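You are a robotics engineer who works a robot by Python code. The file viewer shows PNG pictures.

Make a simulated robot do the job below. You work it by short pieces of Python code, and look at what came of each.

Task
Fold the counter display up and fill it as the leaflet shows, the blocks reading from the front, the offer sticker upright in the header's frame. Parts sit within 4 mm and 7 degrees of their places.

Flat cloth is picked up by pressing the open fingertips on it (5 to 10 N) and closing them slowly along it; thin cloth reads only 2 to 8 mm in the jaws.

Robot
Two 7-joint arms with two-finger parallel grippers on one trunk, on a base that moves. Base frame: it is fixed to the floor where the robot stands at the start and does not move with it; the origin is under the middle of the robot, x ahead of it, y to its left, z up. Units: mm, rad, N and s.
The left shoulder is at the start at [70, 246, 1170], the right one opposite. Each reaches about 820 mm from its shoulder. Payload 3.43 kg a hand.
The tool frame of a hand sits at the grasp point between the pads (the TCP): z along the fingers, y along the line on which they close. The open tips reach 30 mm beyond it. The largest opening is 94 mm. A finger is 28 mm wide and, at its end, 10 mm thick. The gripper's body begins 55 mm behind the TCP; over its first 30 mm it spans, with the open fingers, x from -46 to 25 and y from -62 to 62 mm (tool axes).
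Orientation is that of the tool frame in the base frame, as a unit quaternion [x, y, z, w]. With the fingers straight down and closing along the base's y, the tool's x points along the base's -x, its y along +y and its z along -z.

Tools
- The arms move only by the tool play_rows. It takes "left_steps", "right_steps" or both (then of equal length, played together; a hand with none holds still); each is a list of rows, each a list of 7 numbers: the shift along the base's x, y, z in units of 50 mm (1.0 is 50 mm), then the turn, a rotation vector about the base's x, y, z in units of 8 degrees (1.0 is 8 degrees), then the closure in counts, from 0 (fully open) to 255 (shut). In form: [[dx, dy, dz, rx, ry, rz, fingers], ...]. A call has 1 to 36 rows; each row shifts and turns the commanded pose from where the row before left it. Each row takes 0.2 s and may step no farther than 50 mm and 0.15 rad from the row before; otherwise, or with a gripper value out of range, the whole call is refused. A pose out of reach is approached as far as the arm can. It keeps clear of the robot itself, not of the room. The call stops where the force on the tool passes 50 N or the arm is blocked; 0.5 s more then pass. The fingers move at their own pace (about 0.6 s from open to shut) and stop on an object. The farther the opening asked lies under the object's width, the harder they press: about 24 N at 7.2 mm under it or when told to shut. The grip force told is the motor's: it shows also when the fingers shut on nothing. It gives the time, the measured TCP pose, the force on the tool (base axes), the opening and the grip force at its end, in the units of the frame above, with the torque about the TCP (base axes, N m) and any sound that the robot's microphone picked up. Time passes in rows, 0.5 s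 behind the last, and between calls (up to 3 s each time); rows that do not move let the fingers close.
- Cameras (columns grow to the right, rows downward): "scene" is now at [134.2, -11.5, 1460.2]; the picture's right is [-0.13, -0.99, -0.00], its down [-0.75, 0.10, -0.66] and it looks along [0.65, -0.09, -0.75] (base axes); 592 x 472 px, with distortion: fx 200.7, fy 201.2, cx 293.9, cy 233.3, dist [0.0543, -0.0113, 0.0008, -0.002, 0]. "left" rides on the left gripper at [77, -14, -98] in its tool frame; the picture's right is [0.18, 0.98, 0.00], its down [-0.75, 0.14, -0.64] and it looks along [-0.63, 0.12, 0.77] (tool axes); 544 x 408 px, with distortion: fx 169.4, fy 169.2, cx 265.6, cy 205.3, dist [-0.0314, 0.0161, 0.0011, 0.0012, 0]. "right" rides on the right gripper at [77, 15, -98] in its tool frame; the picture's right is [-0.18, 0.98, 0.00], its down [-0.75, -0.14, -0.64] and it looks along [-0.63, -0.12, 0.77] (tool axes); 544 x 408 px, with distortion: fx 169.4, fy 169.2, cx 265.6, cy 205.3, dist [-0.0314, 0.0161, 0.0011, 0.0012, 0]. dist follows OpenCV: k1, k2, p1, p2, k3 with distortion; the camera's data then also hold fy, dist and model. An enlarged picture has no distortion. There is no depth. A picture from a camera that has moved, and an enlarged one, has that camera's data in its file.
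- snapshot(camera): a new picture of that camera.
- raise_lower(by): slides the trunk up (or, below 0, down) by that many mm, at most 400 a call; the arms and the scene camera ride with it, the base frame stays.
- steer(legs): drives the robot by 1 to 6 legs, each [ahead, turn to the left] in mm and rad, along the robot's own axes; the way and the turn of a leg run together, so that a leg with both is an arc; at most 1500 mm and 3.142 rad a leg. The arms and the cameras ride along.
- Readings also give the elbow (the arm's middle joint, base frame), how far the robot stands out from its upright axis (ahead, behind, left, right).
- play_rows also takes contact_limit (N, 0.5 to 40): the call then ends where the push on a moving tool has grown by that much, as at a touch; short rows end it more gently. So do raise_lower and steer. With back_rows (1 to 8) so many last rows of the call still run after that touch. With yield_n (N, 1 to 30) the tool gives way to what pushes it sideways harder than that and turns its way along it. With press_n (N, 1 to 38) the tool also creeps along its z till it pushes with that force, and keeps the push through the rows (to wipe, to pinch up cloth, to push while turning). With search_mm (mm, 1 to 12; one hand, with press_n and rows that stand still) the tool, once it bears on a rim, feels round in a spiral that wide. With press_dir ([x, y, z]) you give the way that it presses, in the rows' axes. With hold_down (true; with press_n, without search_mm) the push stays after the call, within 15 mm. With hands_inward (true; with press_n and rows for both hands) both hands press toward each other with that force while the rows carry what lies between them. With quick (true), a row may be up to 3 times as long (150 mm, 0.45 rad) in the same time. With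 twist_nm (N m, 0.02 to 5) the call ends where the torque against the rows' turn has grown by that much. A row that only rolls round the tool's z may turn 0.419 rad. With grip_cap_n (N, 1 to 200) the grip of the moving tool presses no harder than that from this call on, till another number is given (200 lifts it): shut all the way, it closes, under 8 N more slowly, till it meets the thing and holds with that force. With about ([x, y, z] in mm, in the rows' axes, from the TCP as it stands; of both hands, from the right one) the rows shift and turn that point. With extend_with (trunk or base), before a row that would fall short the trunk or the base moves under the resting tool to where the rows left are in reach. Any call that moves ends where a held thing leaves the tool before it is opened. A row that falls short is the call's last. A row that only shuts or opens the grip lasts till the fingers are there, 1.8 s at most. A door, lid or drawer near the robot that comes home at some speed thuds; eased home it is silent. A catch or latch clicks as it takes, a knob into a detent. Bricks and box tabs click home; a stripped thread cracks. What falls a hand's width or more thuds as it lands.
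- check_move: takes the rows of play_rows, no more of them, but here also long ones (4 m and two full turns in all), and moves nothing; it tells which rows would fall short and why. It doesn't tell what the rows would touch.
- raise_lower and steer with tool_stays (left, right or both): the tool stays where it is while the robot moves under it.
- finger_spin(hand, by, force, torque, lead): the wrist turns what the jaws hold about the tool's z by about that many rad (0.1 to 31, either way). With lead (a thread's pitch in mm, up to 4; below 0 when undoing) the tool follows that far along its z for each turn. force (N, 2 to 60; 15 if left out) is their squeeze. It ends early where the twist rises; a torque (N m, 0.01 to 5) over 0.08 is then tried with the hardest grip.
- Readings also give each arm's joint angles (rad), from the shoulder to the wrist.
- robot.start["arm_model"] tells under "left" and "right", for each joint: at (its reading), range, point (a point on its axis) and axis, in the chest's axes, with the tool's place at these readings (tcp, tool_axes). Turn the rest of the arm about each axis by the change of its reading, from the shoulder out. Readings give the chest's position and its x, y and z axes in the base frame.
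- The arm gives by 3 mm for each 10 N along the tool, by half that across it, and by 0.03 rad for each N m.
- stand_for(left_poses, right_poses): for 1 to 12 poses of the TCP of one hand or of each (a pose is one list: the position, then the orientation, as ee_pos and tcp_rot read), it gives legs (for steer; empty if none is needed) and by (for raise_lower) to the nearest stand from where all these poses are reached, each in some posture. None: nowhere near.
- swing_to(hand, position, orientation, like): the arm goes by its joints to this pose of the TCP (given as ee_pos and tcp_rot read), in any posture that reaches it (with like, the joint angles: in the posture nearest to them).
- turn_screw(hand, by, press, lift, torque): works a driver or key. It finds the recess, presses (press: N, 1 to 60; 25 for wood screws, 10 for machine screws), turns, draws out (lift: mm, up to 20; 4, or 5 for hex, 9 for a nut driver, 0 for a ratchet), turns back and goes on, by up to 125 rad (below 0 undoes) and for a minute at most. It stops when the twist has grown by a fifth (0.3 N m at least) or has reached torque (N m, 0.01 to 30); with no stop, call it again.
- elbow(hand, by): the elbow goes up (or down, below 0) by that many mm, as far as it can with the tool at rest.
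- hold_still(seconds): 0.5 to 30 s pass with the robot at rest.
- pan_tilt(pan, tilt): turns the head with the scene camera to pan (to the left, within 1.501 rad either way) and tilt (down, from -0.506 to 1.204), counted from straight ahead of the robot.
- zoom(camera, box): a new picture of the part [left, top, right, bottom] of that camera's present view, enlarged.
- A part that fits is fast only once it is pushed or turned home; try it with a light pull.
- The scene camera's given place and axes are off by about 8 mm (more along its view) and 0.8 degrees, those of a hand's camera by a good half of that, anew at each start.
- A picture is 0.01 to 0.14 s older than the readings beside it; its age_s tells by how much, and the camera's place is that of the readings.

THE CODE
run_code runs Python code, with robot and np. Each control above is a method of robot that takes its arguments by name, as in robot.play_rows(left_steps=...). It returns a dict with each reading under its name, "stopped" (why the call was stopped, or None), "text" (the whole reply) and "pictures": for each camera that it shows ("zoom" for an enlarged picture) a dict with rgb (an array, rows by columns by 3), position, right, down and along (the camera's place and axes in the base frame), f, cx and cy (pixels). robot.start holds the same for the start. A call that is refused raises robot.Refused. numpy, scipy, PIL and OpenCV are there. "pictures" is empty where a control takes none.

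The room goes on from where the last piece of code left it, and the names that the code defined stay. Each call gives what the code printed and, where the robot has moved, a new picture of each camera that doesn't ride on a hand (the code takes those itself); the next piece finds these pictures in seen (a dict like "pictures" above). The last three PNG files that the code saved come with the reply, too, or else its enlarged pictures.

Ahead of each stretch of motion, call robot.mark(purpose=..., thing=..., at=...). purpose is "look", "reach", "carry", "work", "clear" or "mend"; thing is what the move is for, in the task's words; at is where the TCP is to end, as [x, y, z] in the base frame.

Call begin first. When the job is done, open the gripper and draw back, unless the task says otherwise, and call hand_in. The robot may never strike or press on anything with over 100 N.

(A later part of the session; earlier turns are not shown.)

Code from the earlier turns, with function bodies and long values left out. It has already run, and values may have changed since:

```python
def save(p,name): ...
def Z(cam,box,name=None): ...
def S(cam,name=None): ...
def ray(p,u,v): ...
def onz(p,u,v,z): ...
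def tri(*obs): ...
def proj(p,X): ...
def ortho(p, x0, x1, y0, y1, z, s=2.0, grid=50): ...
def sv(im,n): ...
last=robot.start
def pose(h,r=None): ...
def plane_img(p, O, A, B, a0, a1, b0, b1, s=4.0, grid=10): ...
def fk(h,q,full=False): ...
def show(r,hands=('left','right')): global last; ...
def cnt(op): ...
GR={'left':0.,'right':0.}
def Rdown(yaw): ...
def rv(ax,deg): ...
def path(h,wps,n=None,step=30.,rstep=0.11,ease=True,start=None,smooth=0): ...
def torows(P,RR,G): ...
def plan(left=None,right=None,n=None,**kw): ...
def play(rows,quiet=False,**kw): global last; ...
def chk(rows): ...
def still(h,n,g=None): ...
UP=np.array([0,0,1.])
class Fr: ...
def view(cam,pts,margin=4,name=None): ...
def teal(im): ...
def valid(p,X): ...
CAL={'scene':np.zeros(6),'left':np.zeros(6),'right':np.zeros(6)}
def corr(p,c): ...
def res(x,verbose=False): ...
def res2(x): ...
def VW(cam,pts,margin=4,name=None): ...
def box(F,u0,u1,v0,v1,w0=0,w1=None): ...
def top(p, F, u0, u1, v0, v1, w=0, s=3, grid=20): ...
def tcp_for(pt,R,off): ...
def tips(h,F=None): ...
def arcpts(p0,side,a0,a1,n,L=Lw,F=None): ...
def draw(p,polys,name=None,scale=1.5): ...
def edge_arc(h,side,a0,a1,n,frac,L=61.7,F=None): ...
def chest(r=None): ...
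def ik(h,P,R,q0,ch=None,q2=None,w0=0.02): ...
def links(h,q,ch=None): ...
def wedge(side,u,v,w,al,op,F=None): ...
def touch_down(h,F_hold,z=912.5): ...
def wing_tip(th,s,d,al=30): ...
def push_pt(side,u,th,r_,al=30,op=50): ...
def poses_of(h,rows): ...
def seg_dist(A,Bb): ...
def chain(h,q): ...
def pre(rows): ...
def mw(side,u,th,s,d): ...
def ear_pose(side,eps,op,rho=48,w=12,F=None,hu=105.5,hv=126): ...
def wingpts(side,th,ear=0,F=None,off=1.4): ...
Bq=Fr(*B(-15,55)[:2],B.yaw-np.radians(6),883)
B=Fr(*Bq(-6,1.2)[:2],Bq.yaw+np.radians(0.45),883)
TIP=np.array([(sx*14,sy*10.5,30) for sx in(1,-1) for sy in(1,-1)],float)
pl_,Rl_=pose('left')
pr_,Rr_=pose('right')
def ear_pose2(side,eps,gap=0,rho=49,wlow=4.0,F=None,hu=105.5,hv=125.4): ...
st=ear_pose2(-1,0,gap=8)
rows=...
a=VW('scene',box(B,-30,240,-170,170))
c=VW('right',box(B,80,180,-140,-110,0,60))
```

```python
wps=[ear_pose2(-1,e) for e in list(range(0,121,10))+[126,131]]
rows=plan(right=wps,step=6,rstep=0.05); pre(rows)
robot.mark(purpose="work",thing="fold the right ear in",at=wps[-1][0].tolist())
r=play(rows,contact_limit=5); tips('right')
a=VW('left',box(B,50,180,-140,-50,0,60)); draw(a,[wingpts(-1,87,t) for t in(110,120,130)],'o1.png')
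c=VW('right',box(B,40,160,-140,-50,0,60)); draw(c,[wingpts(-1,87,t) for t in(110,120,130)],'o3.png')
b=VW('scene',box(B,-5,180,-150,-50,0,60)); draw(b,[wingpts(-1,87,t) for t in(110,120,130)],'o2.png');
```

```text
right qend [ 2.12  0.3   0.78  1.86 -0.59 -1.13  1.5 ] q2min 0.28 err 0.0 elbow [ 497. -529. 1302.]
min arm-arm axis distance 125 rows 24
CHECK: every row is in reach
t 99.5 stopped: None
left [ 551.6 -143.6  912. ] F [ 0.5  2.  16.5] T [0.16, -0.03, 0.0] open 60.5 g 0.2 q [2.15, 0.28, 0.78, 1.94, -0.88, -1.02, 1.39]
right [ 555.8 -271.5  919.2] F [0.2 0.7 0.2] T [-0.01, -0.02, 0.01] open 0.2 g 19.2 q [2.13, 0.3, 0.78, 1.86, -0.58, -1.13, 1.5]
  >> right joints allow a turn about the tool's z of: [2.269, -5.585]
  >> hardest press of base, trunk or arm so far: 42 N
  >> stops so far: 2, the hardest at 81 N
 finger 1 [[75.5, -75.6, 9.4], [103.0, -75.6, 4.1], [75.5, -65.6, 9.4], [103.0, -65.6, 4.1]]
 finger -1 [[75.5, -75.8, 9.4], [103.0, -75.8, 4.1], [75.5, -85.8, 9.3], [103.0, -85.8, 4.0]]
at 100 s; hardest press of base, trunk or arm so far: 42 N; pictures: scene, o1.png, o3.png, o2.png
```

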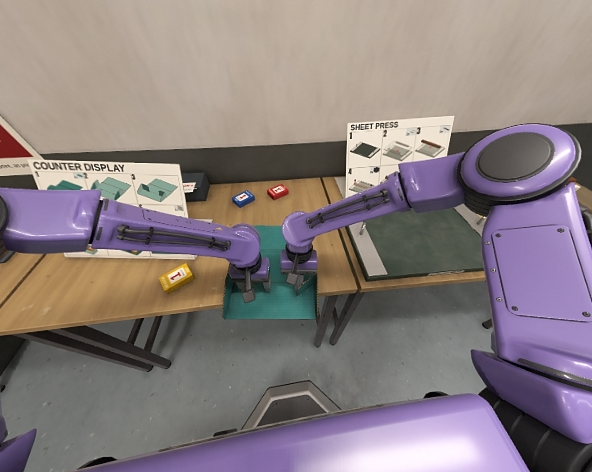

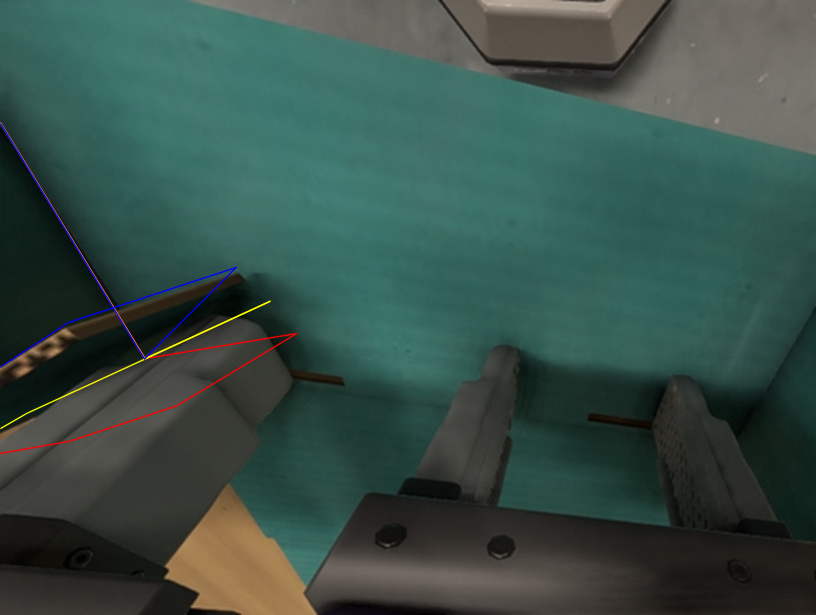

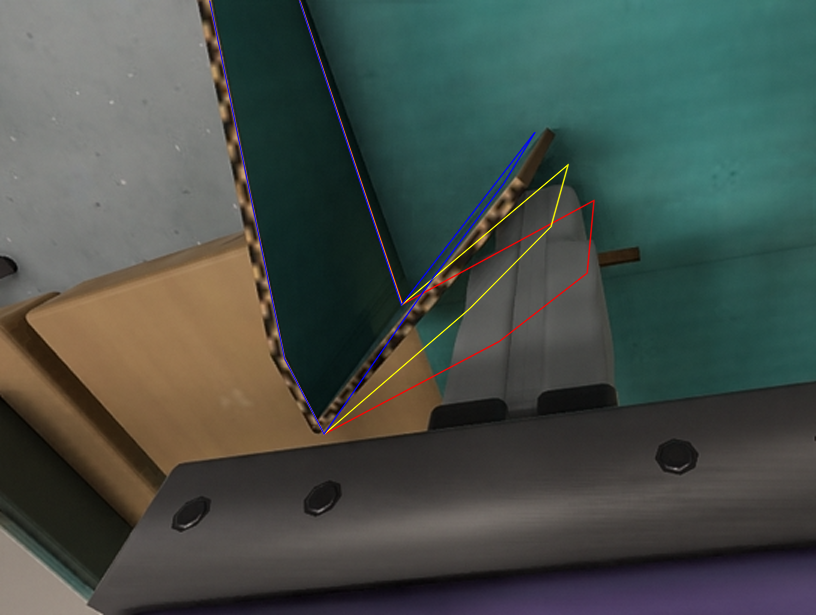

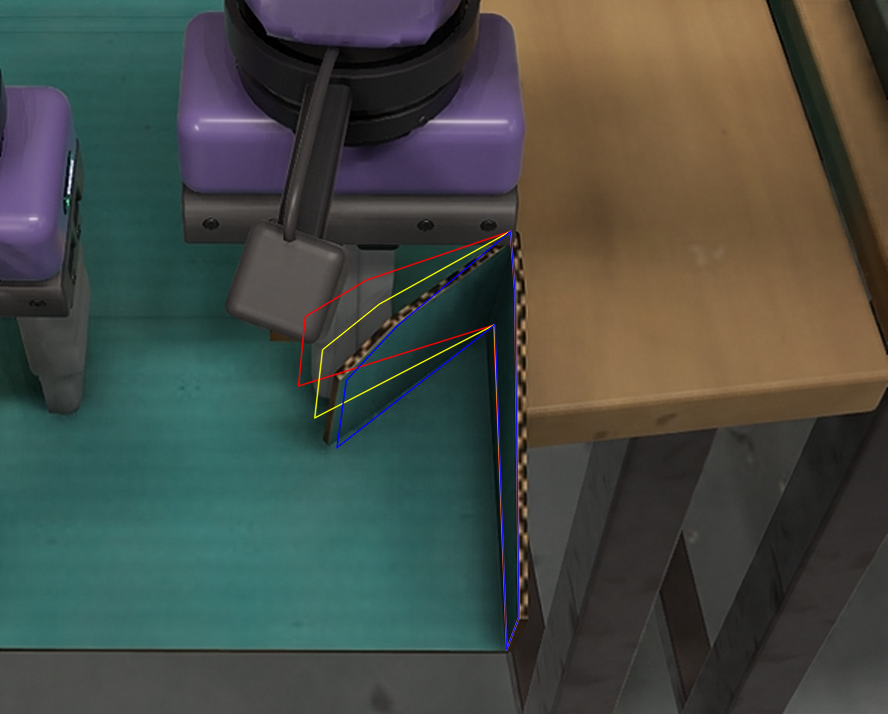

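```python
pl_,Rl_=pose('left')
st=ear_pose2(1,0,gap=8)
wr=[ear_pose2(-1,133),ear_pose2(-1,115),ear_pose2(-1,95,gap=4,wlow=7),(B(150,-68,42),rv(B.V,3)*Rdown(B.yaw),255),(B(158,-56,39),Rdown(B.yaw),cnt(60)),(B(158,-55,33),None)]
robot.mark(purpose="reach",thing="hold the blank down",at=B(158,-55,30).tolist())
rows=plan(right=wr,step=10,rstep=0.06); pre(rows); r=play(rows,quiet=True)
r=play(still('right',5),press_n=16,hold_down=True,quiet=True)
wl=[(pl_+[0,0,55],None,cnt(40)),(B(110,85,112),rv(B.U,-6)*Rdown(B.yaw),255),(B(150,140,108),st[1]),(st[0]+[0,0,30]+8*B.V,None),(st[0]+[0,0,5.4],None)]
rows=plan(left=wl,step=20,smooth=1); pre(rows)
robot.mark(purpose="reach",thing="left ear",at=st[0].tolist())
r=play(rows); tips('left')
a=VW('scene',box(B,-30,240,-170,170)); sv(top(a,B,-20,240,-180,180,s=2.5),'o1.png')
c=VW('right',box(B,80,130,-140,-40,0,60)); draw(c,[wingpts(-1,88,t) for t in(80,90,100)],'o2.png');
c=VW('left',box(B,80,180,110,140,0,60)); draw(c,[wingpts(1,t) for t in(85,90,95)],'o3.png');
```

```text
right qend [ 2.11  0.19  0.76  1.71 -0.71 -1.06  1.51] q2min 0.19 err 0.0 elbow [ 499. -498. 1300.]
min arm-arm axis distance 107 rows 11
CHECK: every row is in reach
left qend [ 1.97  0.67  0.87  1.66 -0.68 -1.12  0.82] q2min 0.30 err 0.0 elbow [ 380.  182. 1244.]
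min arm-arm axis distance 108 rows 15
CHECK: every row is in reach
t 107.5 stopped: None
left [631.2 -44.2 917.4] F [-0.7  0.5 -0.1] T [0.03, 0.0, 0.0] open 0.0 g 19.1 q [1.95, 0.67, 0.87, 1.67, -0.7, -1.11, 0.82]
right [ 620.  -252.2  913.4] F [-2.5 -2.7 16.8] T [-0.01, 0.09, 0.0] open 59.7 g 0.1 q [2.1, 0.2, 0.76, 1.7, -0.73, -1.06, 1.52]
  >> left joints allow a turn about the tool's z of: [4.189, -3.316]
  >> hardest press of base, trunk or arm so far: 42 N
  >> stops so far: 2, the hardest at 81 N
 finger 1 [[151.9, 144.2, 5.8], [179.9, 144.1, 5.6], [151.8, 153.7, 2.9], [179.8, 153.7, 2.7]]
 finger -1 [[151.9, 144.2, 5.8], [179.9, 144.1, 5.6], [151.9, 134.6, 8.7], [179.9, 134.6, 8.5]]
at 108 s; hardest press of base, trunk or arm so far: 42 N; pictures: scene, o1.png, o2.png, o3.png
```

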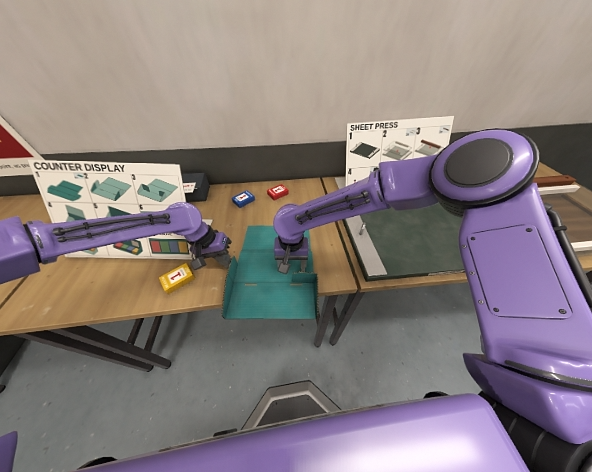

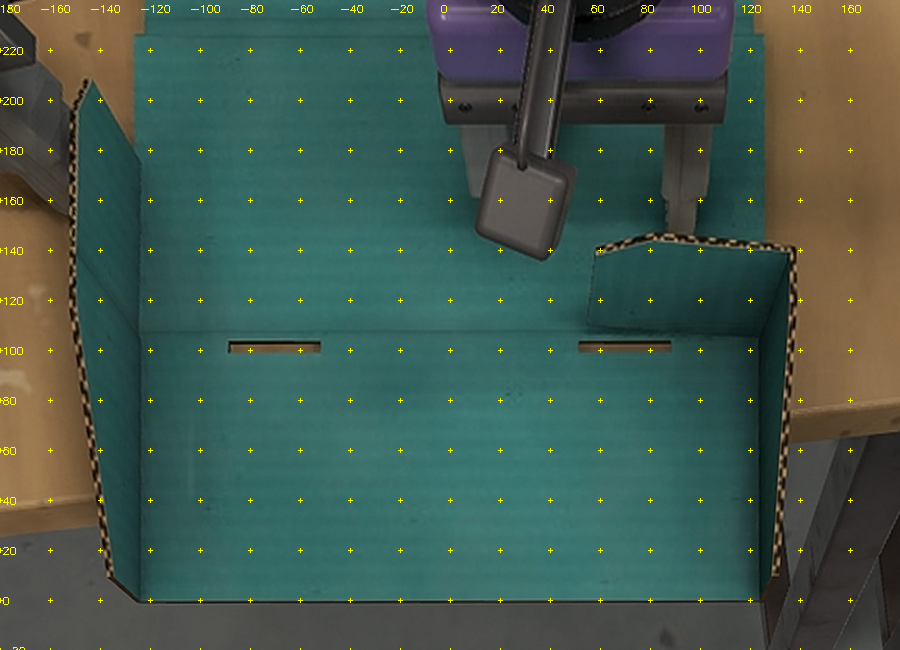

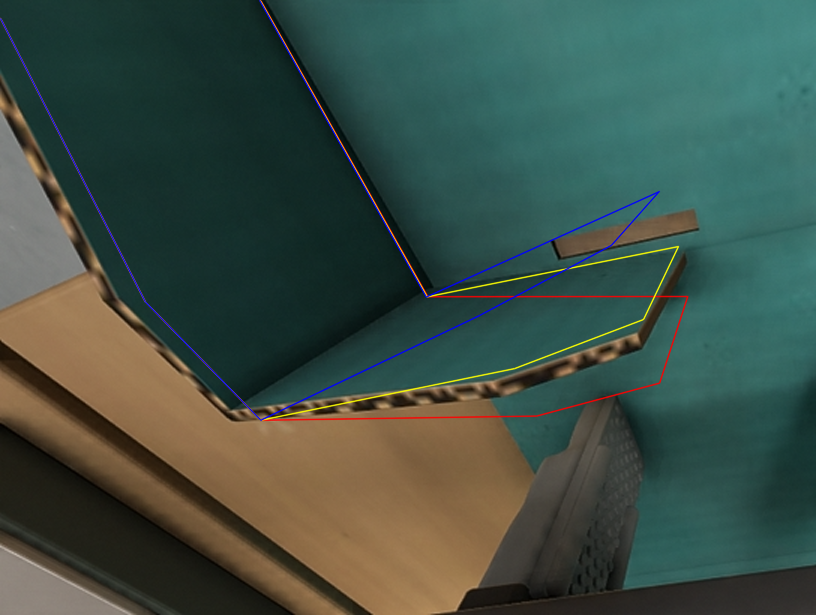

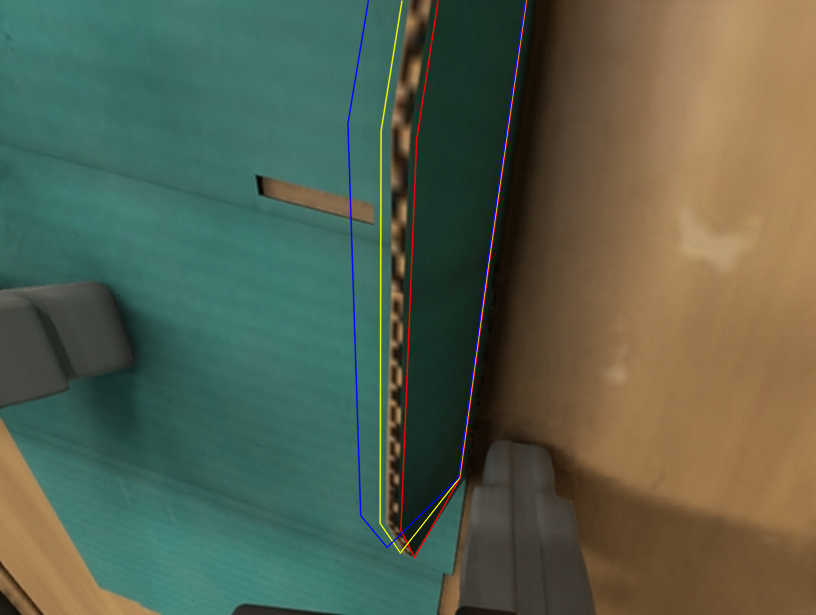

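```python
wps=[ear_pose2(1,e,wlow=4.5) for e in list(range(0,121,10))+[127,134]]
rows=plan(left=wps,step=6,rstep=0.05); pre(rows)
robot.mark(purpose="work",thing="fold the left ear in",at=wps[-1][0].tolist())
r=play(rows,contact_limit=5); tips('left')
c=VW('left',box(B,40,160,50,140,0,60)); draw(c,[wingpts(1,87,t) for t in(125,130,135)],'o1.png')
b=VW('scene',box(B,-5,180,50,150,0,60)); draw(b,[wingpts(1,87,t) for t in(125,130,135)],'o2.png');
```

```text
left qend [ 2.08  0.34  0.8   1.8  -0.61 -1.26  1.23] q2min 0.29 err 0.0 elbow [ 417.  102. 1290.]
min arm-arm axis distance 126 rows 24
CHECK: every row is in reach
t 113.4 stopped: None
left [ 556.4 -118.8  918.7] F [ 0.3 -1.4  0.1] T [-0.06, 0.02, 0.03] open 0.0 g 18.8 q [2.09, 0.34, 0.79, 1.8, -0.6, -1.25, 1.22]
right [ 620.  -252.1  913.4] F [-2.5 -1.8 15.9] T [-0.05, 0.15, 0.0] open 59.9 g 0.0 q [2.1, 0.2, 0.76, 1.7, -0.72, -1.06, 1.52]
  >> left joints allow a turn about the tool's z of: [5.236, -2.443]
  >> hardest press of base, trunk or arm so far: 42 N
  >> stops so far: 2, the hardest at 81 N
 finger 1 [[73.2, 76.8, 8.9], [100.7, 76.8, 3.6], [73.2, 86.8, 8.9], [100.6, 86.8, 3.6]]
 finger -1 [[73.2, 76.8, 8.9], [100.7, 76.8, 3.6], [73.2, 66.8, 8.9], [100.7, 66.8, 3.6]]
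at 113 s; hardest press of base, trunk or arm so far: 42 N; pictures: scene, o1.png, o2.png
```

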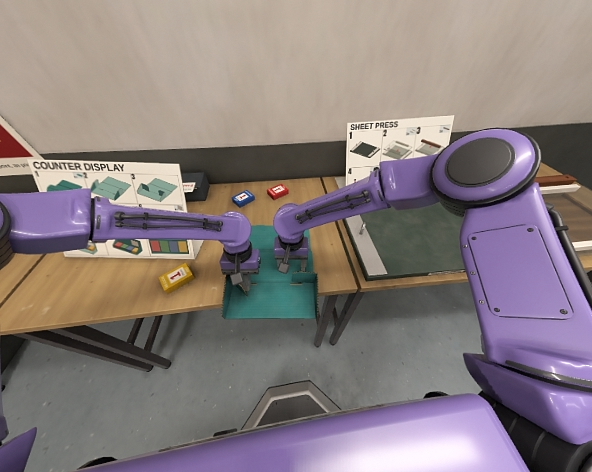

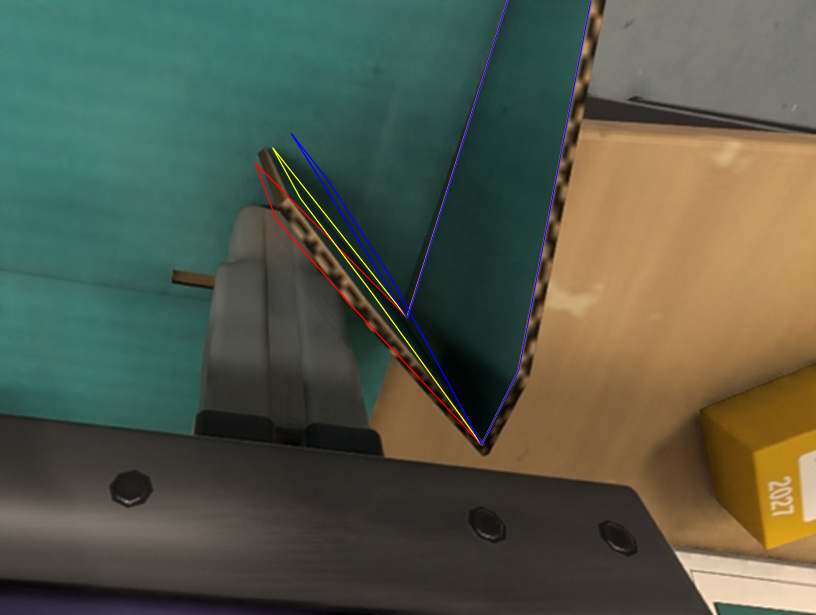

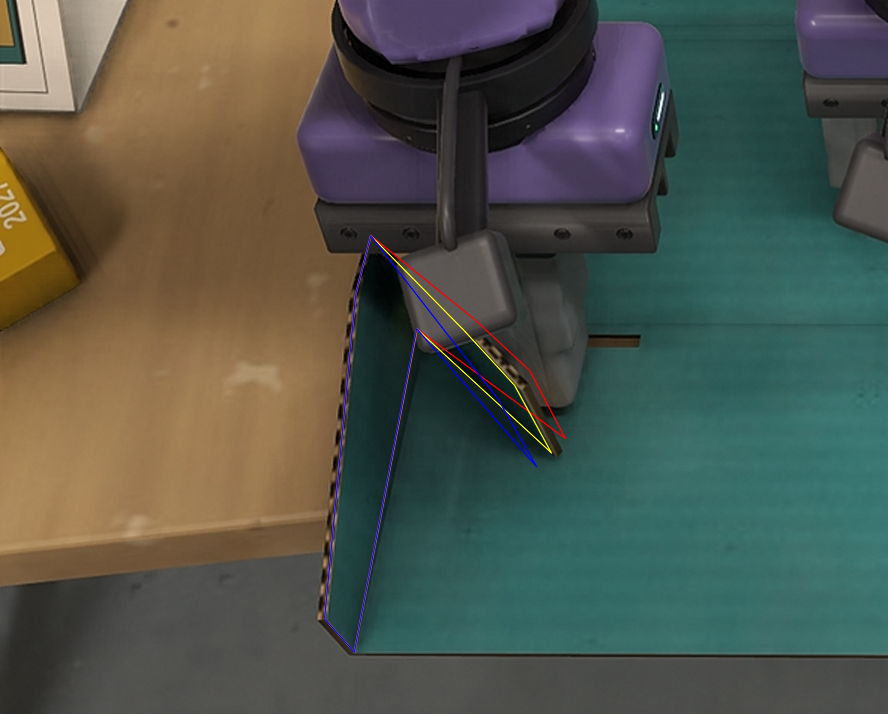

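```python
def pad(rows,h,before=0,total=None):
    r_=rows[h+'_steps']; r_=[[0,0,0,0,0,0,GR[h]]]*before+r_
    if total: r_=r_+[[0,0,0,0,0,0,r_[-1][6]]]*(total-len(r_))
    return r_
def both(rl,rr,dl=0,dr=0):
    n=max(len(rl['left_steps'])+dl,len(rr['right_steps'])+dr)
    return {'left_steps':pad(rl,'left',dl,n),'right_steps':pad(rr,'right',dr,n)}
def RA(al,F=None): F=F or B; return rv(F.V,-al)*Rdown(F.yaw-np.pi/2)
print(RA(35).as_matrix().T@np.stack([B.U,B.V,UP],1))
VA=55
def floor_wedge(beta,depth,op,al=35,back=0,F=None):
    F=F or B; b=np.radians(beta); a=np.radians(al)
    E=np.array([108-108*np.cos(b)-1.4*np.sin(b),-1.4+108*np.sin(b)-1.4*np.cos(b)])
    T=E+depth*np.array([np.sin(a),-np.cos(a)])-back*np.array([np.cos(a),np.sin(a)])
    R=RA(al,F); return (tcp_for(F(T[0],VA,T[1]),R,[0,-op/2,30]),R,cnt(op))
pl_,Rl_=pose('left'); pr_,Rr_=pose('right')
wl=[ear_pose2(1,115,wlow=6),ear_pose2(1,92,gap=5,wlow=12),(B(134,80,75),None),(B(118,82,112),rv(UP,-12)*Rdown(B.yaw),255),(B(40,68,112),rv(B.V,-14)*rv(UP,-60)*Rdown(B.yaw),cnt(45)),floor_wedge(0,-22,80,back=6),floor_wedge(0,8,80,back=5)]
rl=plan(left=wl,step=18,rstep=0.12,smooth=1)
rr=plan(right=[(pr_+[0,0,12],None),(B(188,-55,42),None),(B(188,-55,37.5),None)],step=10)
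rows=both(rl,rr,dr=8); pre(rows)
```

```text
[[ 0.    1.    0.  ]
 [ 0.82 -0.    0.57]
 [ 0.57  0.   -0.82]]
left qend [ 1.56  0.71  1.19  2.51 -1.95 -1.76  0.77] q2min 0.30 err 14.8 elbow [ 389.  188. 1155.]
right qend [ 2.06  0.2   0.78  1.58 -0.67 -1.13  1.45] q2min 0.20 err 0.0 elbow [ 503. -499. 1286.]
min arm-arm axis distance 129 rows 23
CHECK: left hand would fall short: row 19, 20 (row 19: joint 4 at its end (1 is at the shoulder); short by 7.0 mm and 0.052 rad; another posture of the arm reaches the last pose; with extend_with the robot looks for a place from which the rows are in reach)
at 113 s; hardest press of base, trunk or arm so far: 42 N; pictures: scene
```

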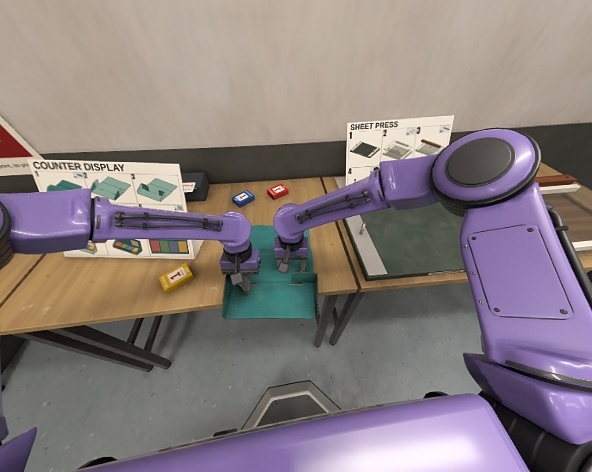

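```python
def Bside(u,v,w,tilt,back=0,F=None):
    F=F or B; R=rv(F.V,back)*rv(F.U,tilt)*Rdown(F.yaw)
    return (F(u,v,w)-R.apply([0,0,30]),R,255.)
c,C=chest()
for back,up in((0,0),(0,70),(50,0),(80,0)):
  ch=(c-back*C[:,0]+[0,0,up],C)
  for al in(25,35):
    out=[]
    for w in(floor_wedge(0,-10,80,al,5),floor_wedge(0,36,80,al),floor_wedge(30,34,50,al),floor_wedge(90-al,33,3,al)):
        q,e=ik('left',w[0],w[1],[1.9,0.6,1.0,2.3,-1.5,-1.5,0.7],ch); out.append((round(q[3],2),round(e,1)))
    print(back,up,al,out)
  w=Bside(321,-100,18,55); q,e=ik('right',w[0],w[1],last['right_joint angles'],ch); print('   right',q,round(e,1),links('right',q,ch)[3])
  w=Bside(200,-75,95,10); q,e=ik('right',w[0],w[1],last['right_joint angles'],ch); print('   right',q,round(e,1))
```

```text
0 0 25 [(np.float64(2.47), np.float64(0.0)), (np.float64(2.35), np.float64(0.0)), (np.float64(2.4), np.float64(0.0)), (np.float64(2.33), np.float64(0.0))]
0 0 35 [(np.float64(2.51), np.float64(12.3)), (np.float64(2.43), np.float64(0.0)), (np.float64(2.48), np.float64(0.0)), (np.float64(2.47), np.float64(0.0))]
   right [ 1.44  0.69  1.36  1.13 -0.22 -1.07  0.35] 0.0 [ 494.49 -627.8  1129.48]
   right [ 2.2   0.44  0.86  1.68 -0.58 -1.19  1.34] 0.0
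0 70 25 [(np.float64(2.38), np.float64(0.0)), (np.float64(2.23), np.float64(0.0)), (np.float64(2.32), np.float64(0.0)), (np.float64(2.29), np.float64(0.0))]
0 70 35 [(np.float64(2.45), np.float64(0.0)), (np.float64(2.3), np.float64(0.0)), (np.float64(2.39), np.float64(0.0)), (np.float64(2.39), np.float64(0.0))]
   right [ 1.28  0.61  1.41  0.97 -0.2  -1.07  0.22] 0.0 [ 496.12 -605.04 1159.86]
   right [ 2.07  0.41  0.81  1.67 -0.71 -1.03  1.32] 0.0
50 0 25 [(np.float64(2.32), np.float64(0.0)), (np.float64(2.2), np.float64(0.0)), (np.float64(2.25), np.float64(0.0)), (np.float64(2.17), np.float64(0.0))]
50 0 35 [(np.float64(2.43), np.float64(0.0)), (np.float64(2.29), np.float64(0.0)), (np.float64(2.34), np.float64(0.0)), (np.float64(2.32), np.float64(0.0))]
   right [ 1.39  0.46  1.42  0.69 -0.11 -1.3   0.35] 0.0 [ 466.43 -568.99 1114.87]
   right [ 2.09  0.36  0.9   1.43 -0.52 -1.29  1.26] 0.0
80 0 25 [(np.float64(2.23), np.float64(0.0)), (np.float64(2.1), np.float64(0.0)), (np.float64(2.15), np.float64(0.0)), (np.float64(2.07), np.float64(0.0))]
80 0 35 [(np.float64(2.34), np.float64(0.0)), (np.float64(2.2), np.float64(0.0)), (np.float64(2.25), np.float64(0.0)), (np.float64(2.22), np.float64(0.0))]
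   right [ 1.36  0.18  1.42  0.19  0.02 -1.54  0.34] 8.0 [ 441.76 -494.73 1103.35]
   right [ 2.02  0.31  0.92  1.26 -0.48 -1.35  1.2 ] 0.0
at 113 s; hardest press of base, trunk or arm so far: 42 N; pictures: none, as the robot has not moved
```

```python
AL=25
wl=[ear_pose2(1,115,wlow=6),ear_pose2(1,92,gap=5,wlow=12),(B(134,80,75),None),(B(118,82,112),rv(UP,-12)*Rdown(B.yaw),255),(B(50,68,108),rv(B.V,-8)*rv(UP,-60)*Rdown(B.yaw),cnt(45)),(B(22,VA,70),RA(20),cnt(70)),floor_wedge(0,-4,70,AL,back=6),floor_wedge(0,14,70,AL,back=5)]
rl=plan(left=wl,step=18,rstep=0.12,smooth=1)
rows=both(rl,rr,dr=8); pre(rows)
robot.mark(purpose="reach",thing="floor panel's front edge",at=wl[-1][0].tolist())
r=play(rows,quiet=True)
r=play(still('right',5),press_n=18,hold_down=True); tips('left'); tips('right')
a=VW('scene',box(B,-30,240,-170,170)); sv(top(a,B,-20,240,-180,180,s=2.5),'o1.png')
save(S('left'),'l.png'); save(S('right'),'r.png')
```

```text
left qend [ 2.04  0.49  0.88  2.43 -1.78 -1.25  0.71] q2min 0.30 err 0.0 elbow [ 404.  138. 1271.]
right qend [ 2.06  0.2   0.78  1.58 -0.67 -1.13  1.45] q2min 0.20 err 0.0 elbow [ 503. -499. 1286.]
min arm-arm axis distance 129 rows 23
CHECK: every row is in reach
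t 120.8 stopped: None
left [ 483.2 -139.8  907.9] F [ 0.7  0.2 -0.4] T [-0.01, -0.05, 0.0] open 70.3 g 0.1 q [2.06, 0.47, 0.86, 2.43, -1.78, -1.23, 0.72]
right [ 649.8 -252.3  913.4] F [-0.3 -3.  18.7] T [-0.01, 0.12, 0.0] open 59.9 g 0.0 q [2.06, 0.18, 0.76, 1.58, -0.68, -1.1, 1.44]
  >> right joints allow a turn about the tool's z of: [2.094, -4.887]
  >> hardest press of base, trunk or arm so far: 42 N
  >> stops so far: 2, the hardest at 81 N
 finger 1 [[64.4, 68.6, 12.6], [64.4, 40.6, 12.5], [73.4, 68.6, 16.8], [73.5, 40.6, 16.7]]
 finger -1 [[0.7, 68.6, -17.1], [0.7, 40.6, -17.2], [-8.4, 68.6, -21.3], [-8.3, 40.6, -21.4]]
 finger 1 [[174.6, -25.0, 0.3], [202.6, -25.0, 0.4], [174.6, -15.0, 0.3], [202.6, -15.0, 0.4]]
 finger -1 [[174.7, -84.9, 0.4], [202.7, -84.9, 0.5], [174.7, -94.9, 0.4], [202.7, -94.9, 0.5]]
at 121 s; hardest press of base, trunk or arm so far: 42 N; pictures: scene, o1.png, l.png, r.png
```

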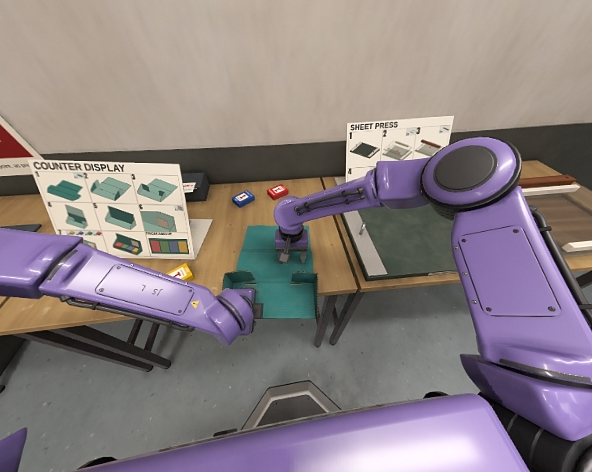

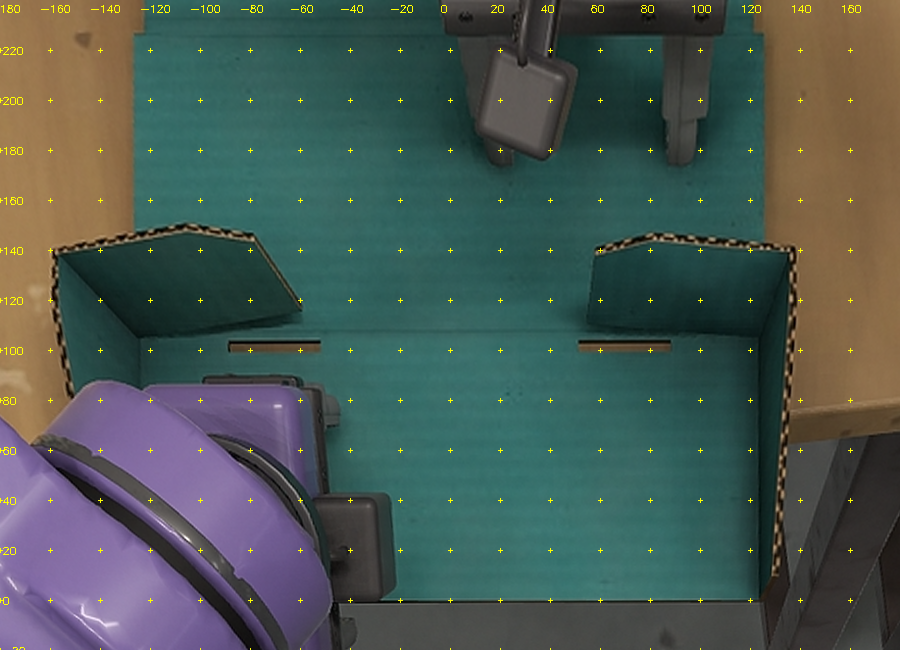

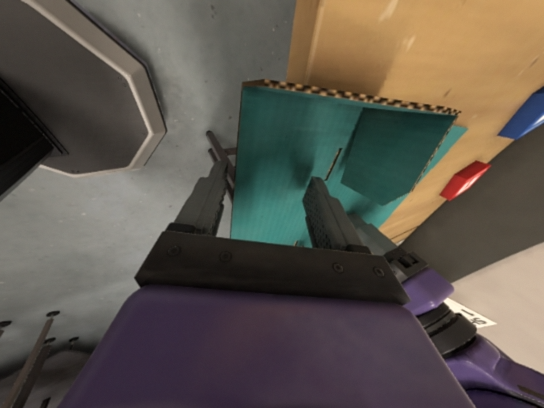

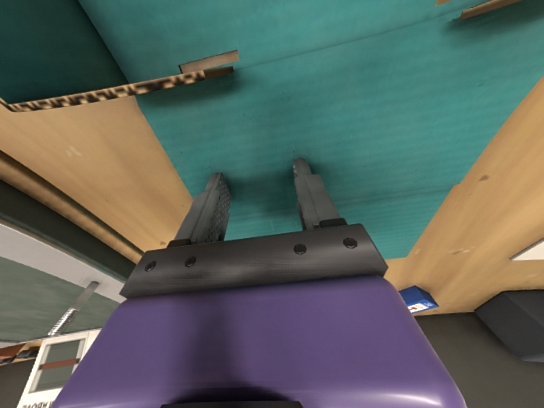

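```python
c=VW('left',box(B,-5,125,50,150,0,62)); draw(c,[wingpts(1,t,e) for t,e in((80,85),(85,85),(90,88))],'o1.png')
b=VW('scene',box(B,60,130,50,150,0,62)); draw(b,[wingpts(1,t,e) for t,e in((80,85),(85,85),(90,88))],'o2.png');
print(B.inv(c['position']),B.inv(b['position']))
```

```text
[-37.94 135.98 109.63] [-192.78  -69.81  570.14]
at 121 s; hardest press of base, trunk or arm so far: 42 N; pictures: o1.png, o2.png
```

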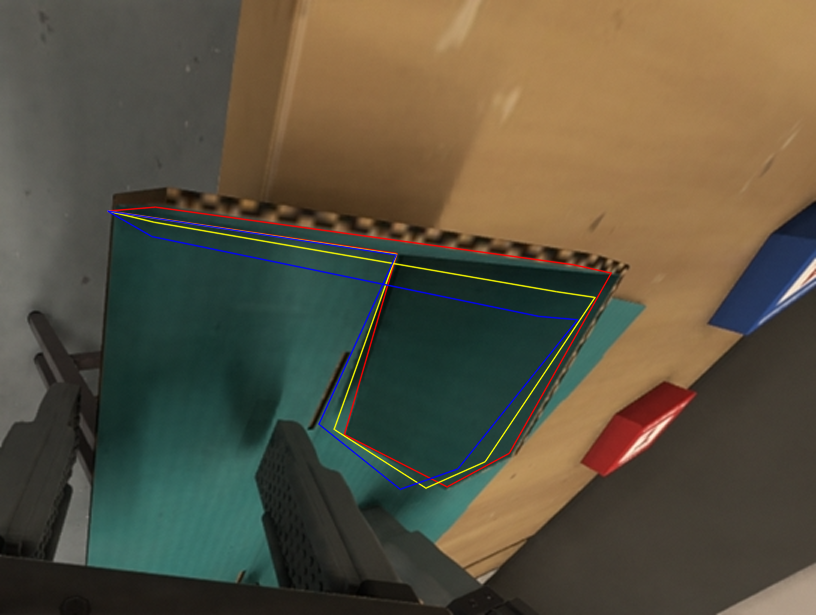

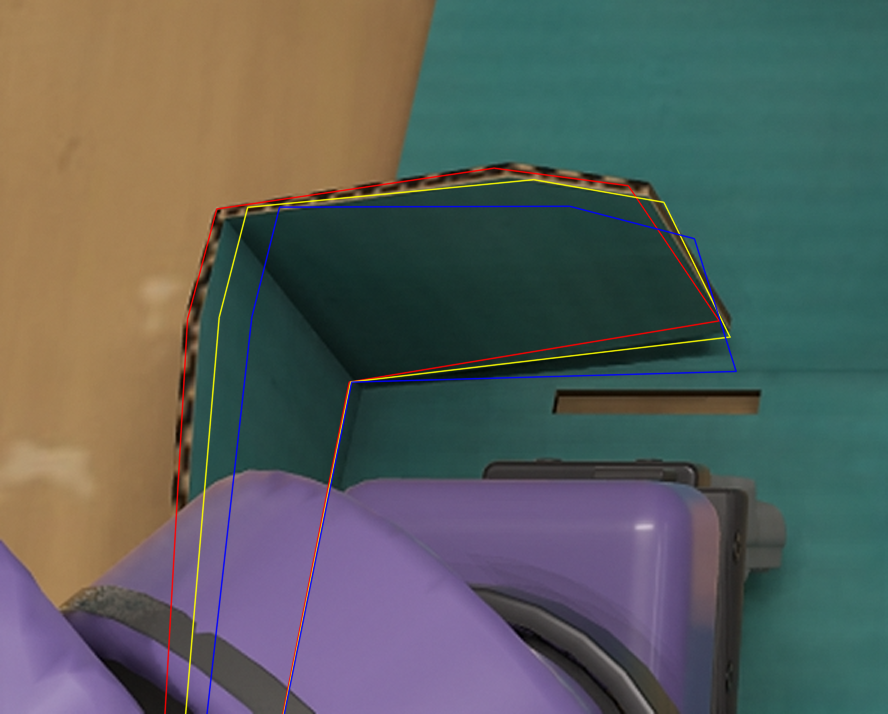

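```python
pl_,Rl_=pose('left')
wl=[(B(28,58,72),RA(18)),(B(48,85,106),RA(8)),(B(58,135,106),RA(3)),(B(60,158,92),RA(2)),(B(60,156,62),RA(2))]
rows=plan(left=wl,step=20,rstep=0.1,smooth=0); pre(rows)
robot.mark(purpose="mend",thing="left side wall",at=B(60,139,62).tolist())
r=play(rows,quiet=True); tips('left')
p,R=pose('left'); x=B.inv(p)
r=play(plan(left=[(B(x[0],139.3,x[2]),None)],step=4,ease=False),contact_limit=3); tips('left')
c=VW('left',box(B,-5,125,50,150,0,62)); draw(c,[wingpts(1,t,e) for t,e in((80,85),(85,85),(90,88))],'o1.png')
save(S('left'),'l.png')
```

```text
left qend [ 2.1   0.85  0.9   2.17 -1.06 -1.37 -0.14] q2min 0.48 err 0.0 elbow [ 338.  215. 1259.]
min arm-arm axis distance 162 rows 13
CHECK: every row is in reach
 finger 1 [[95.6, 171.5, 34.2], [95.5, 143.5, 34.4], [105.5, 171.5, 34.6], [105.5, 143.5, 34.7]]
 finger -1 [[25.3, 171.7, 31.8], [25.2, 143.7, 32.0], [15.3, 171.7, 31.5], [15.2, 143.7, 31.7]]
t 126.3 stopped: None
left [526.3 -56.3 945.2] F [0.1 0.9 0.4] T [0.05, 0.01, 0.06] open 70.3 g 0.1 q [2.12, 0.78, 0.89, 2.16, -1.04, -1.32, -0.13]
right [ 649.8 -252.2  913.4] F [-1.4 -2.8 16.8] T [-0.01, 0.07, 0.0] open 59.9 g 0.2 q [2.06, 0.18, 0.76, 1.58, -0.68, -1.1, 1.44]
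  >> left joints allow a turn about the tool's z of: [2.967, -4.538]
  >> hardest press of base, trunk or arm so far: 42 N
  >> stops so far: 2, the hardest at 81 N
 finger 1 [[97.6, 152.5, 33.3], [97.5, 124.5, 33.5], [107.6, 152.5, 33.6], [107.5, 124.5, 33.9]]
 finger -1 [[27.3, 152.6, 30.9], [27.3, 124.6, 31.1], [17.3, 152.6, 30.6], [17.3, 124.6, 30.8]]
at 126 s; hardest press of base, trunk or arm so far: 42 N; pictures: scene, o1.png, l.png
```

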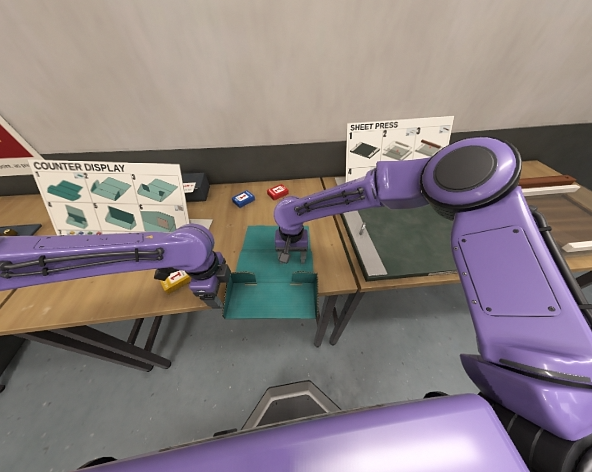

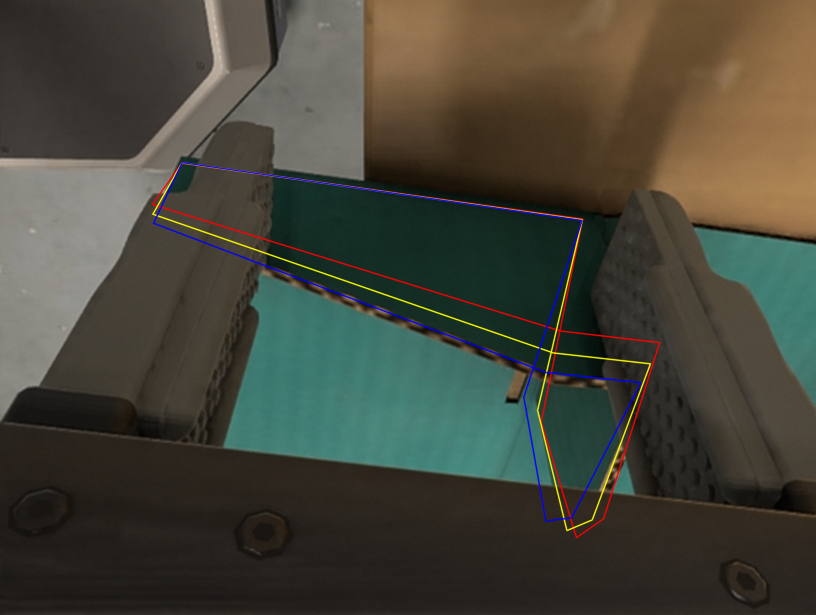

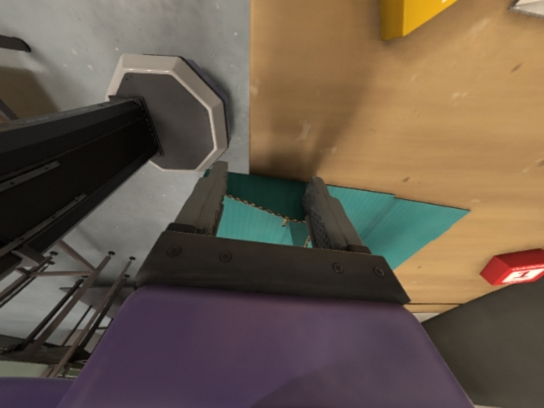

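```python
wl=[(B(61,154,63),None),(B(60,156,92),None),(B(58,140,106),RA(3))]
robot.mark(purpose="reach",thing="floor panel's front edge",at=floor_wedge(0,14,70,AL,back=5)[0].tolist())
r=play(plan(left=wl,step=16),quiet=True)
c=VW('left',box(B,-5,125,50,150,0,62)); draw(c,[wingpts(1,t,e) for t,e in((80,85),(85,85),(90,88))],'o1.png')
b=VW('scene',box(B,0,130,50,150,0,62)); draw(b,[wingpts(1,t,e) for t,e in((80,85),(85,85),(90,88))],'o2.png');
```

```text
at 128 s; hardest press of base, trunk or arm so far: 42 N; pictures: scene, o1.png, o2.png
```

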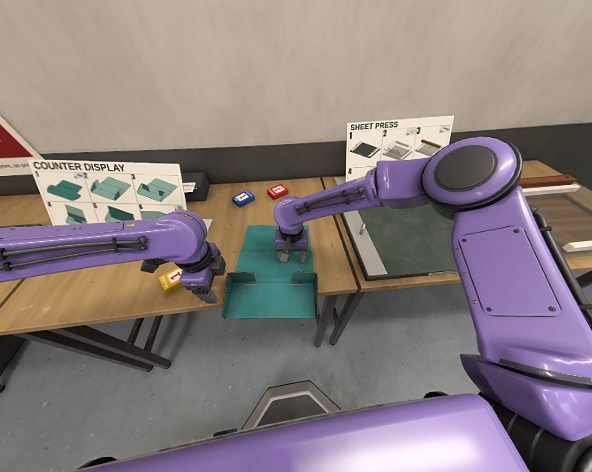

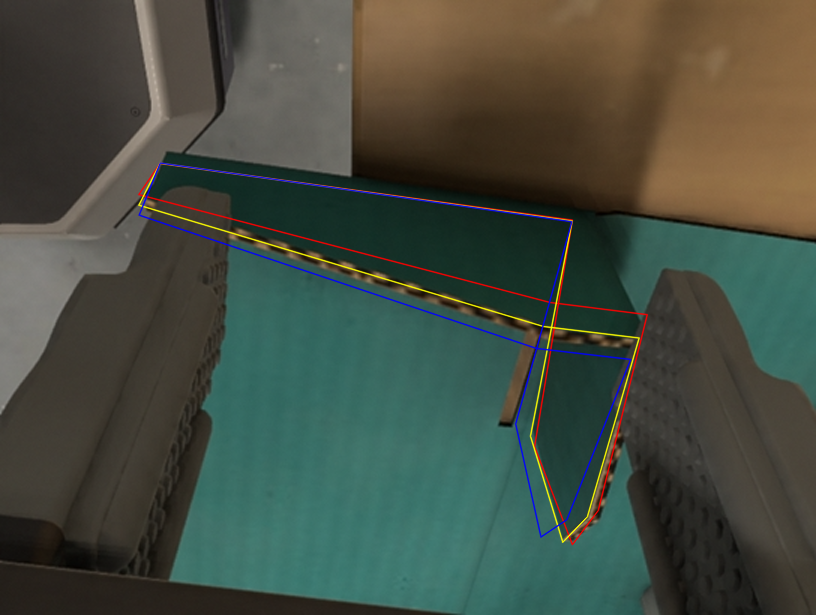

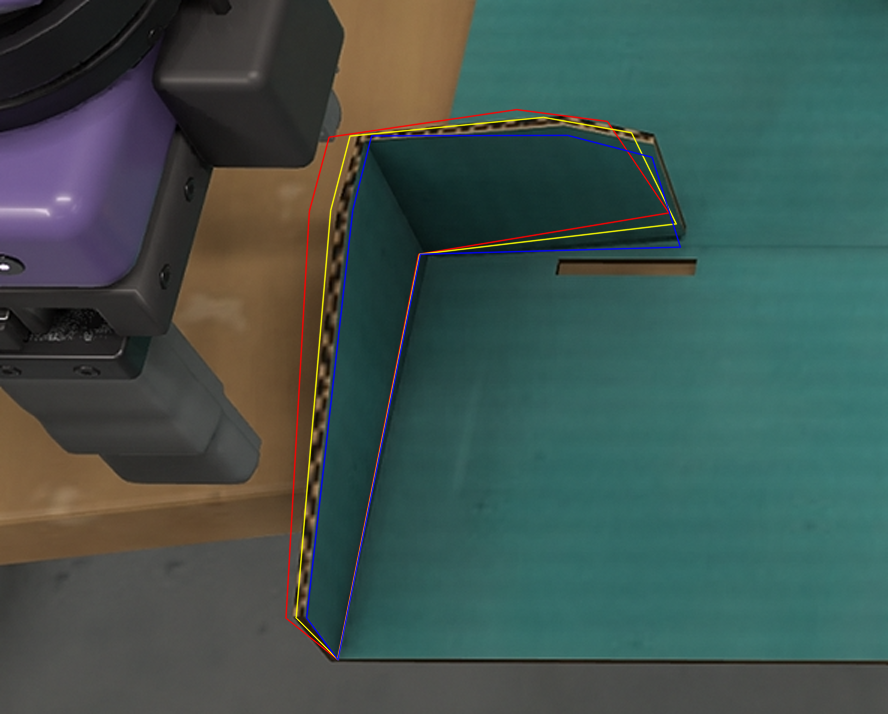

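```python
wl=[(B(48,85,106),RA(8)),(B(26,VA+2,72),RA(19)),floor_wedge(0,-4,70,AL,back=6),floor_wedge(0,16,70,AL,back=4)]
rows=plan(left=wl,step=18,rstep=0.1,smooth=1); pre(rows)
r=play(rows,quiet=True); tips('left')
wl=[floor_wedge(b_,float(np.interp(b_,[0,30,65],[18,16,33])),float(np.interp(b_,[0,20,60,65],[70,70,24,24])),AL) for b_ in range(0,66,5)]
rows=plan(left=wl,step=7); pre(rows)
robot.mark(purpose="work",thing="fold floor and back wall square",at=wl[-1][0].tolist())
r=play(rows,contact_limit=12); tips('left')
def floorpts(beta,F=None,hw=-1.4,hu=108):
    F=F or B; b=np.radians(beta); D=-F.U*np.cos(b)+UP*np.sin(b); Ni=F.U*np.sin(b)+UP*np.cos(b); H=F(hu,0,hw)
    f=lambda d,v,s:H+d*D+v*F.V+s*Ni
    return np.array([f(2.5,124,1.4),f(2.5,124,60.3),f(23,124,60.3),f(108,124,26),f(108,124,1.4),f(108,-124,1.4),f(108,-124,26),f(23,-124,60.3),f(2.5,-124,60.3),f(2.5,-124,1.4)])
b=VW('scene',box(B,0,240,-150,150,0,110)); draw(b,[floorpts(t) for t in(60,65)],'o2.png')
c=S('left'); draw(corr(c,CAL['left']),[floorpts(t)[:5] for t in(60,65)],'o1.png');
```

```text
left qend [ 2.05  0.47  0.86  2.42 -1.79 -1.23  0.71] q2min 0.47 err 0.0 elbow [ 405.  133. 1276.]
min arm-arm axis distance 163 rows 11
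CHECK: every row is in reach
 finger 1 [[68.0, 68.4, 9.1], [68.2, 40.4, 9.1], [77.1, 68.5, 13.3], [77.2, 40.5, 13.3]]
 finger -1 [[4.2, 68.1, -20.5], [4.4, 40.1, -20.5], [-4.8, 68.1, -24.7], [-4.7, 40.1, -24.7]]
left qend [ 2.22  0.53  0.96  2.3  -1.46 -1.19  0.4 ] q2min 0.44 err 0.0 elbow [ 376.  144. 1316.]
min arm-arm axis distance 139 rows 17
CHECK: every row is in reach
t 136.0 stopped: stopped in row 17 (left hand): the force on the tool changed by as much as was asked; the commanded pose now lies on the row's line, as far along as the tool got
left [ 530.6 -139.4  985.6] F [-3.3 -1.5  1.5] T [0.03, 0.05, 0.01] open 24.0 g 0.5 q [2.25, 0.54, 0.96, 2.33, -1.44, -1.19, 0.39]
right [ 650.2 -252.   913.3] F [ 3.2 -1.7 18.2] T [0.03, 0.05, -0.03] open 60.2 g 0.0 q [2.06, 0.18, 0.76, 1.58, -0.68, -1.1, 1.44]
  >> left joints allow a turn about the tool's z of: [3.316, -2.618]
  >> hardest press of base, trunk or arm so far: 42 N
  >> stops so far: 2, the hardest at 81 N
  >> stopped in row 17 (left hand): the force on the tool changed by as much as was asked; the commanded pose now lies on the row's line, as far along as the tool got
 finger 1 [[90.8, 69.7, 80.4], [90.7, 41.7, 80.4], [99.9, 69.7, 84.6], [99.8, 41.7, 84.6]]
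 finger -1 [[69.0, 69.7, 70.3], [68.9, 41.7, 70.3], [59.9, 69.8, 66.1], [59.8, 41.8, 66.1]]
at 136 s; hardest press of base, trunk or arm so far: 42 N; pictures: scene, o2.png, o1.png
```

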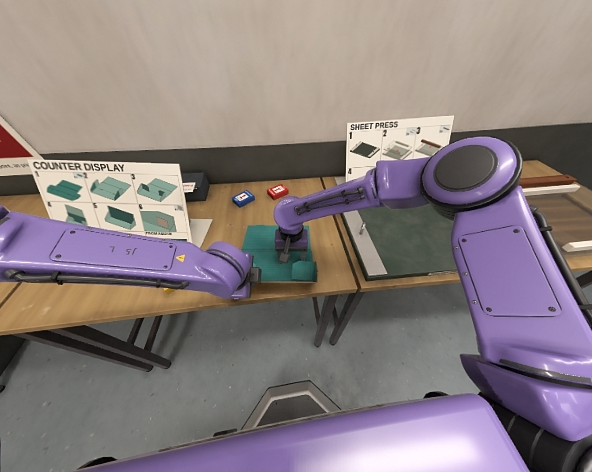

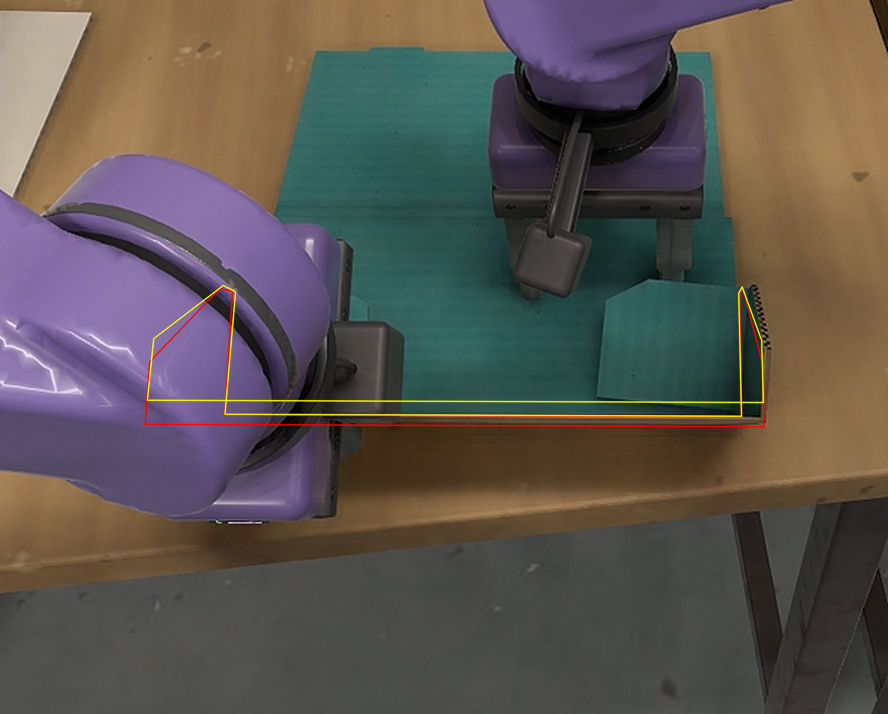

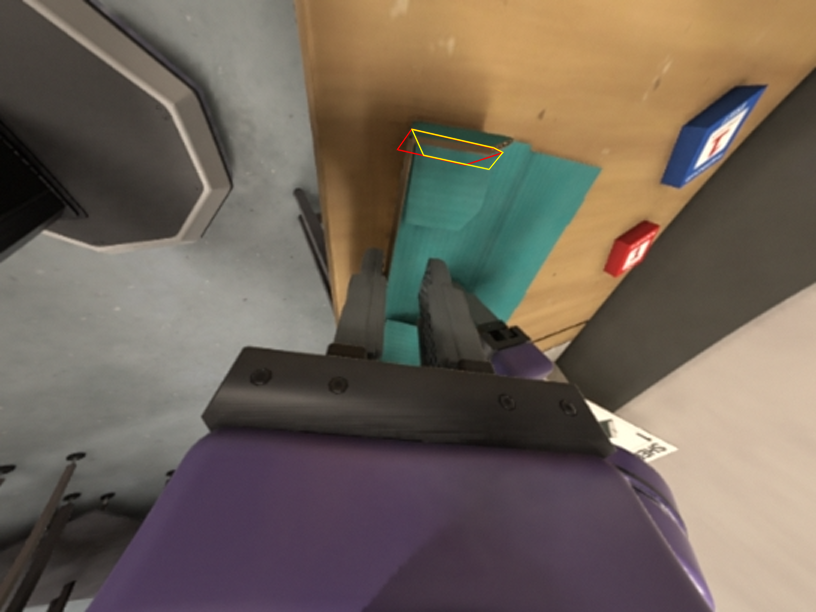

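```python
Z('left',[215,140,325,250],'z1.png')
Z('left',[250,65,370,165],'z2.png')
save(S('right'),'r.png')
```

```text
at 136 s; hardest press of base, trunk or arm so far: 42 N; pictures: z1.png, z2.png, r.png
```

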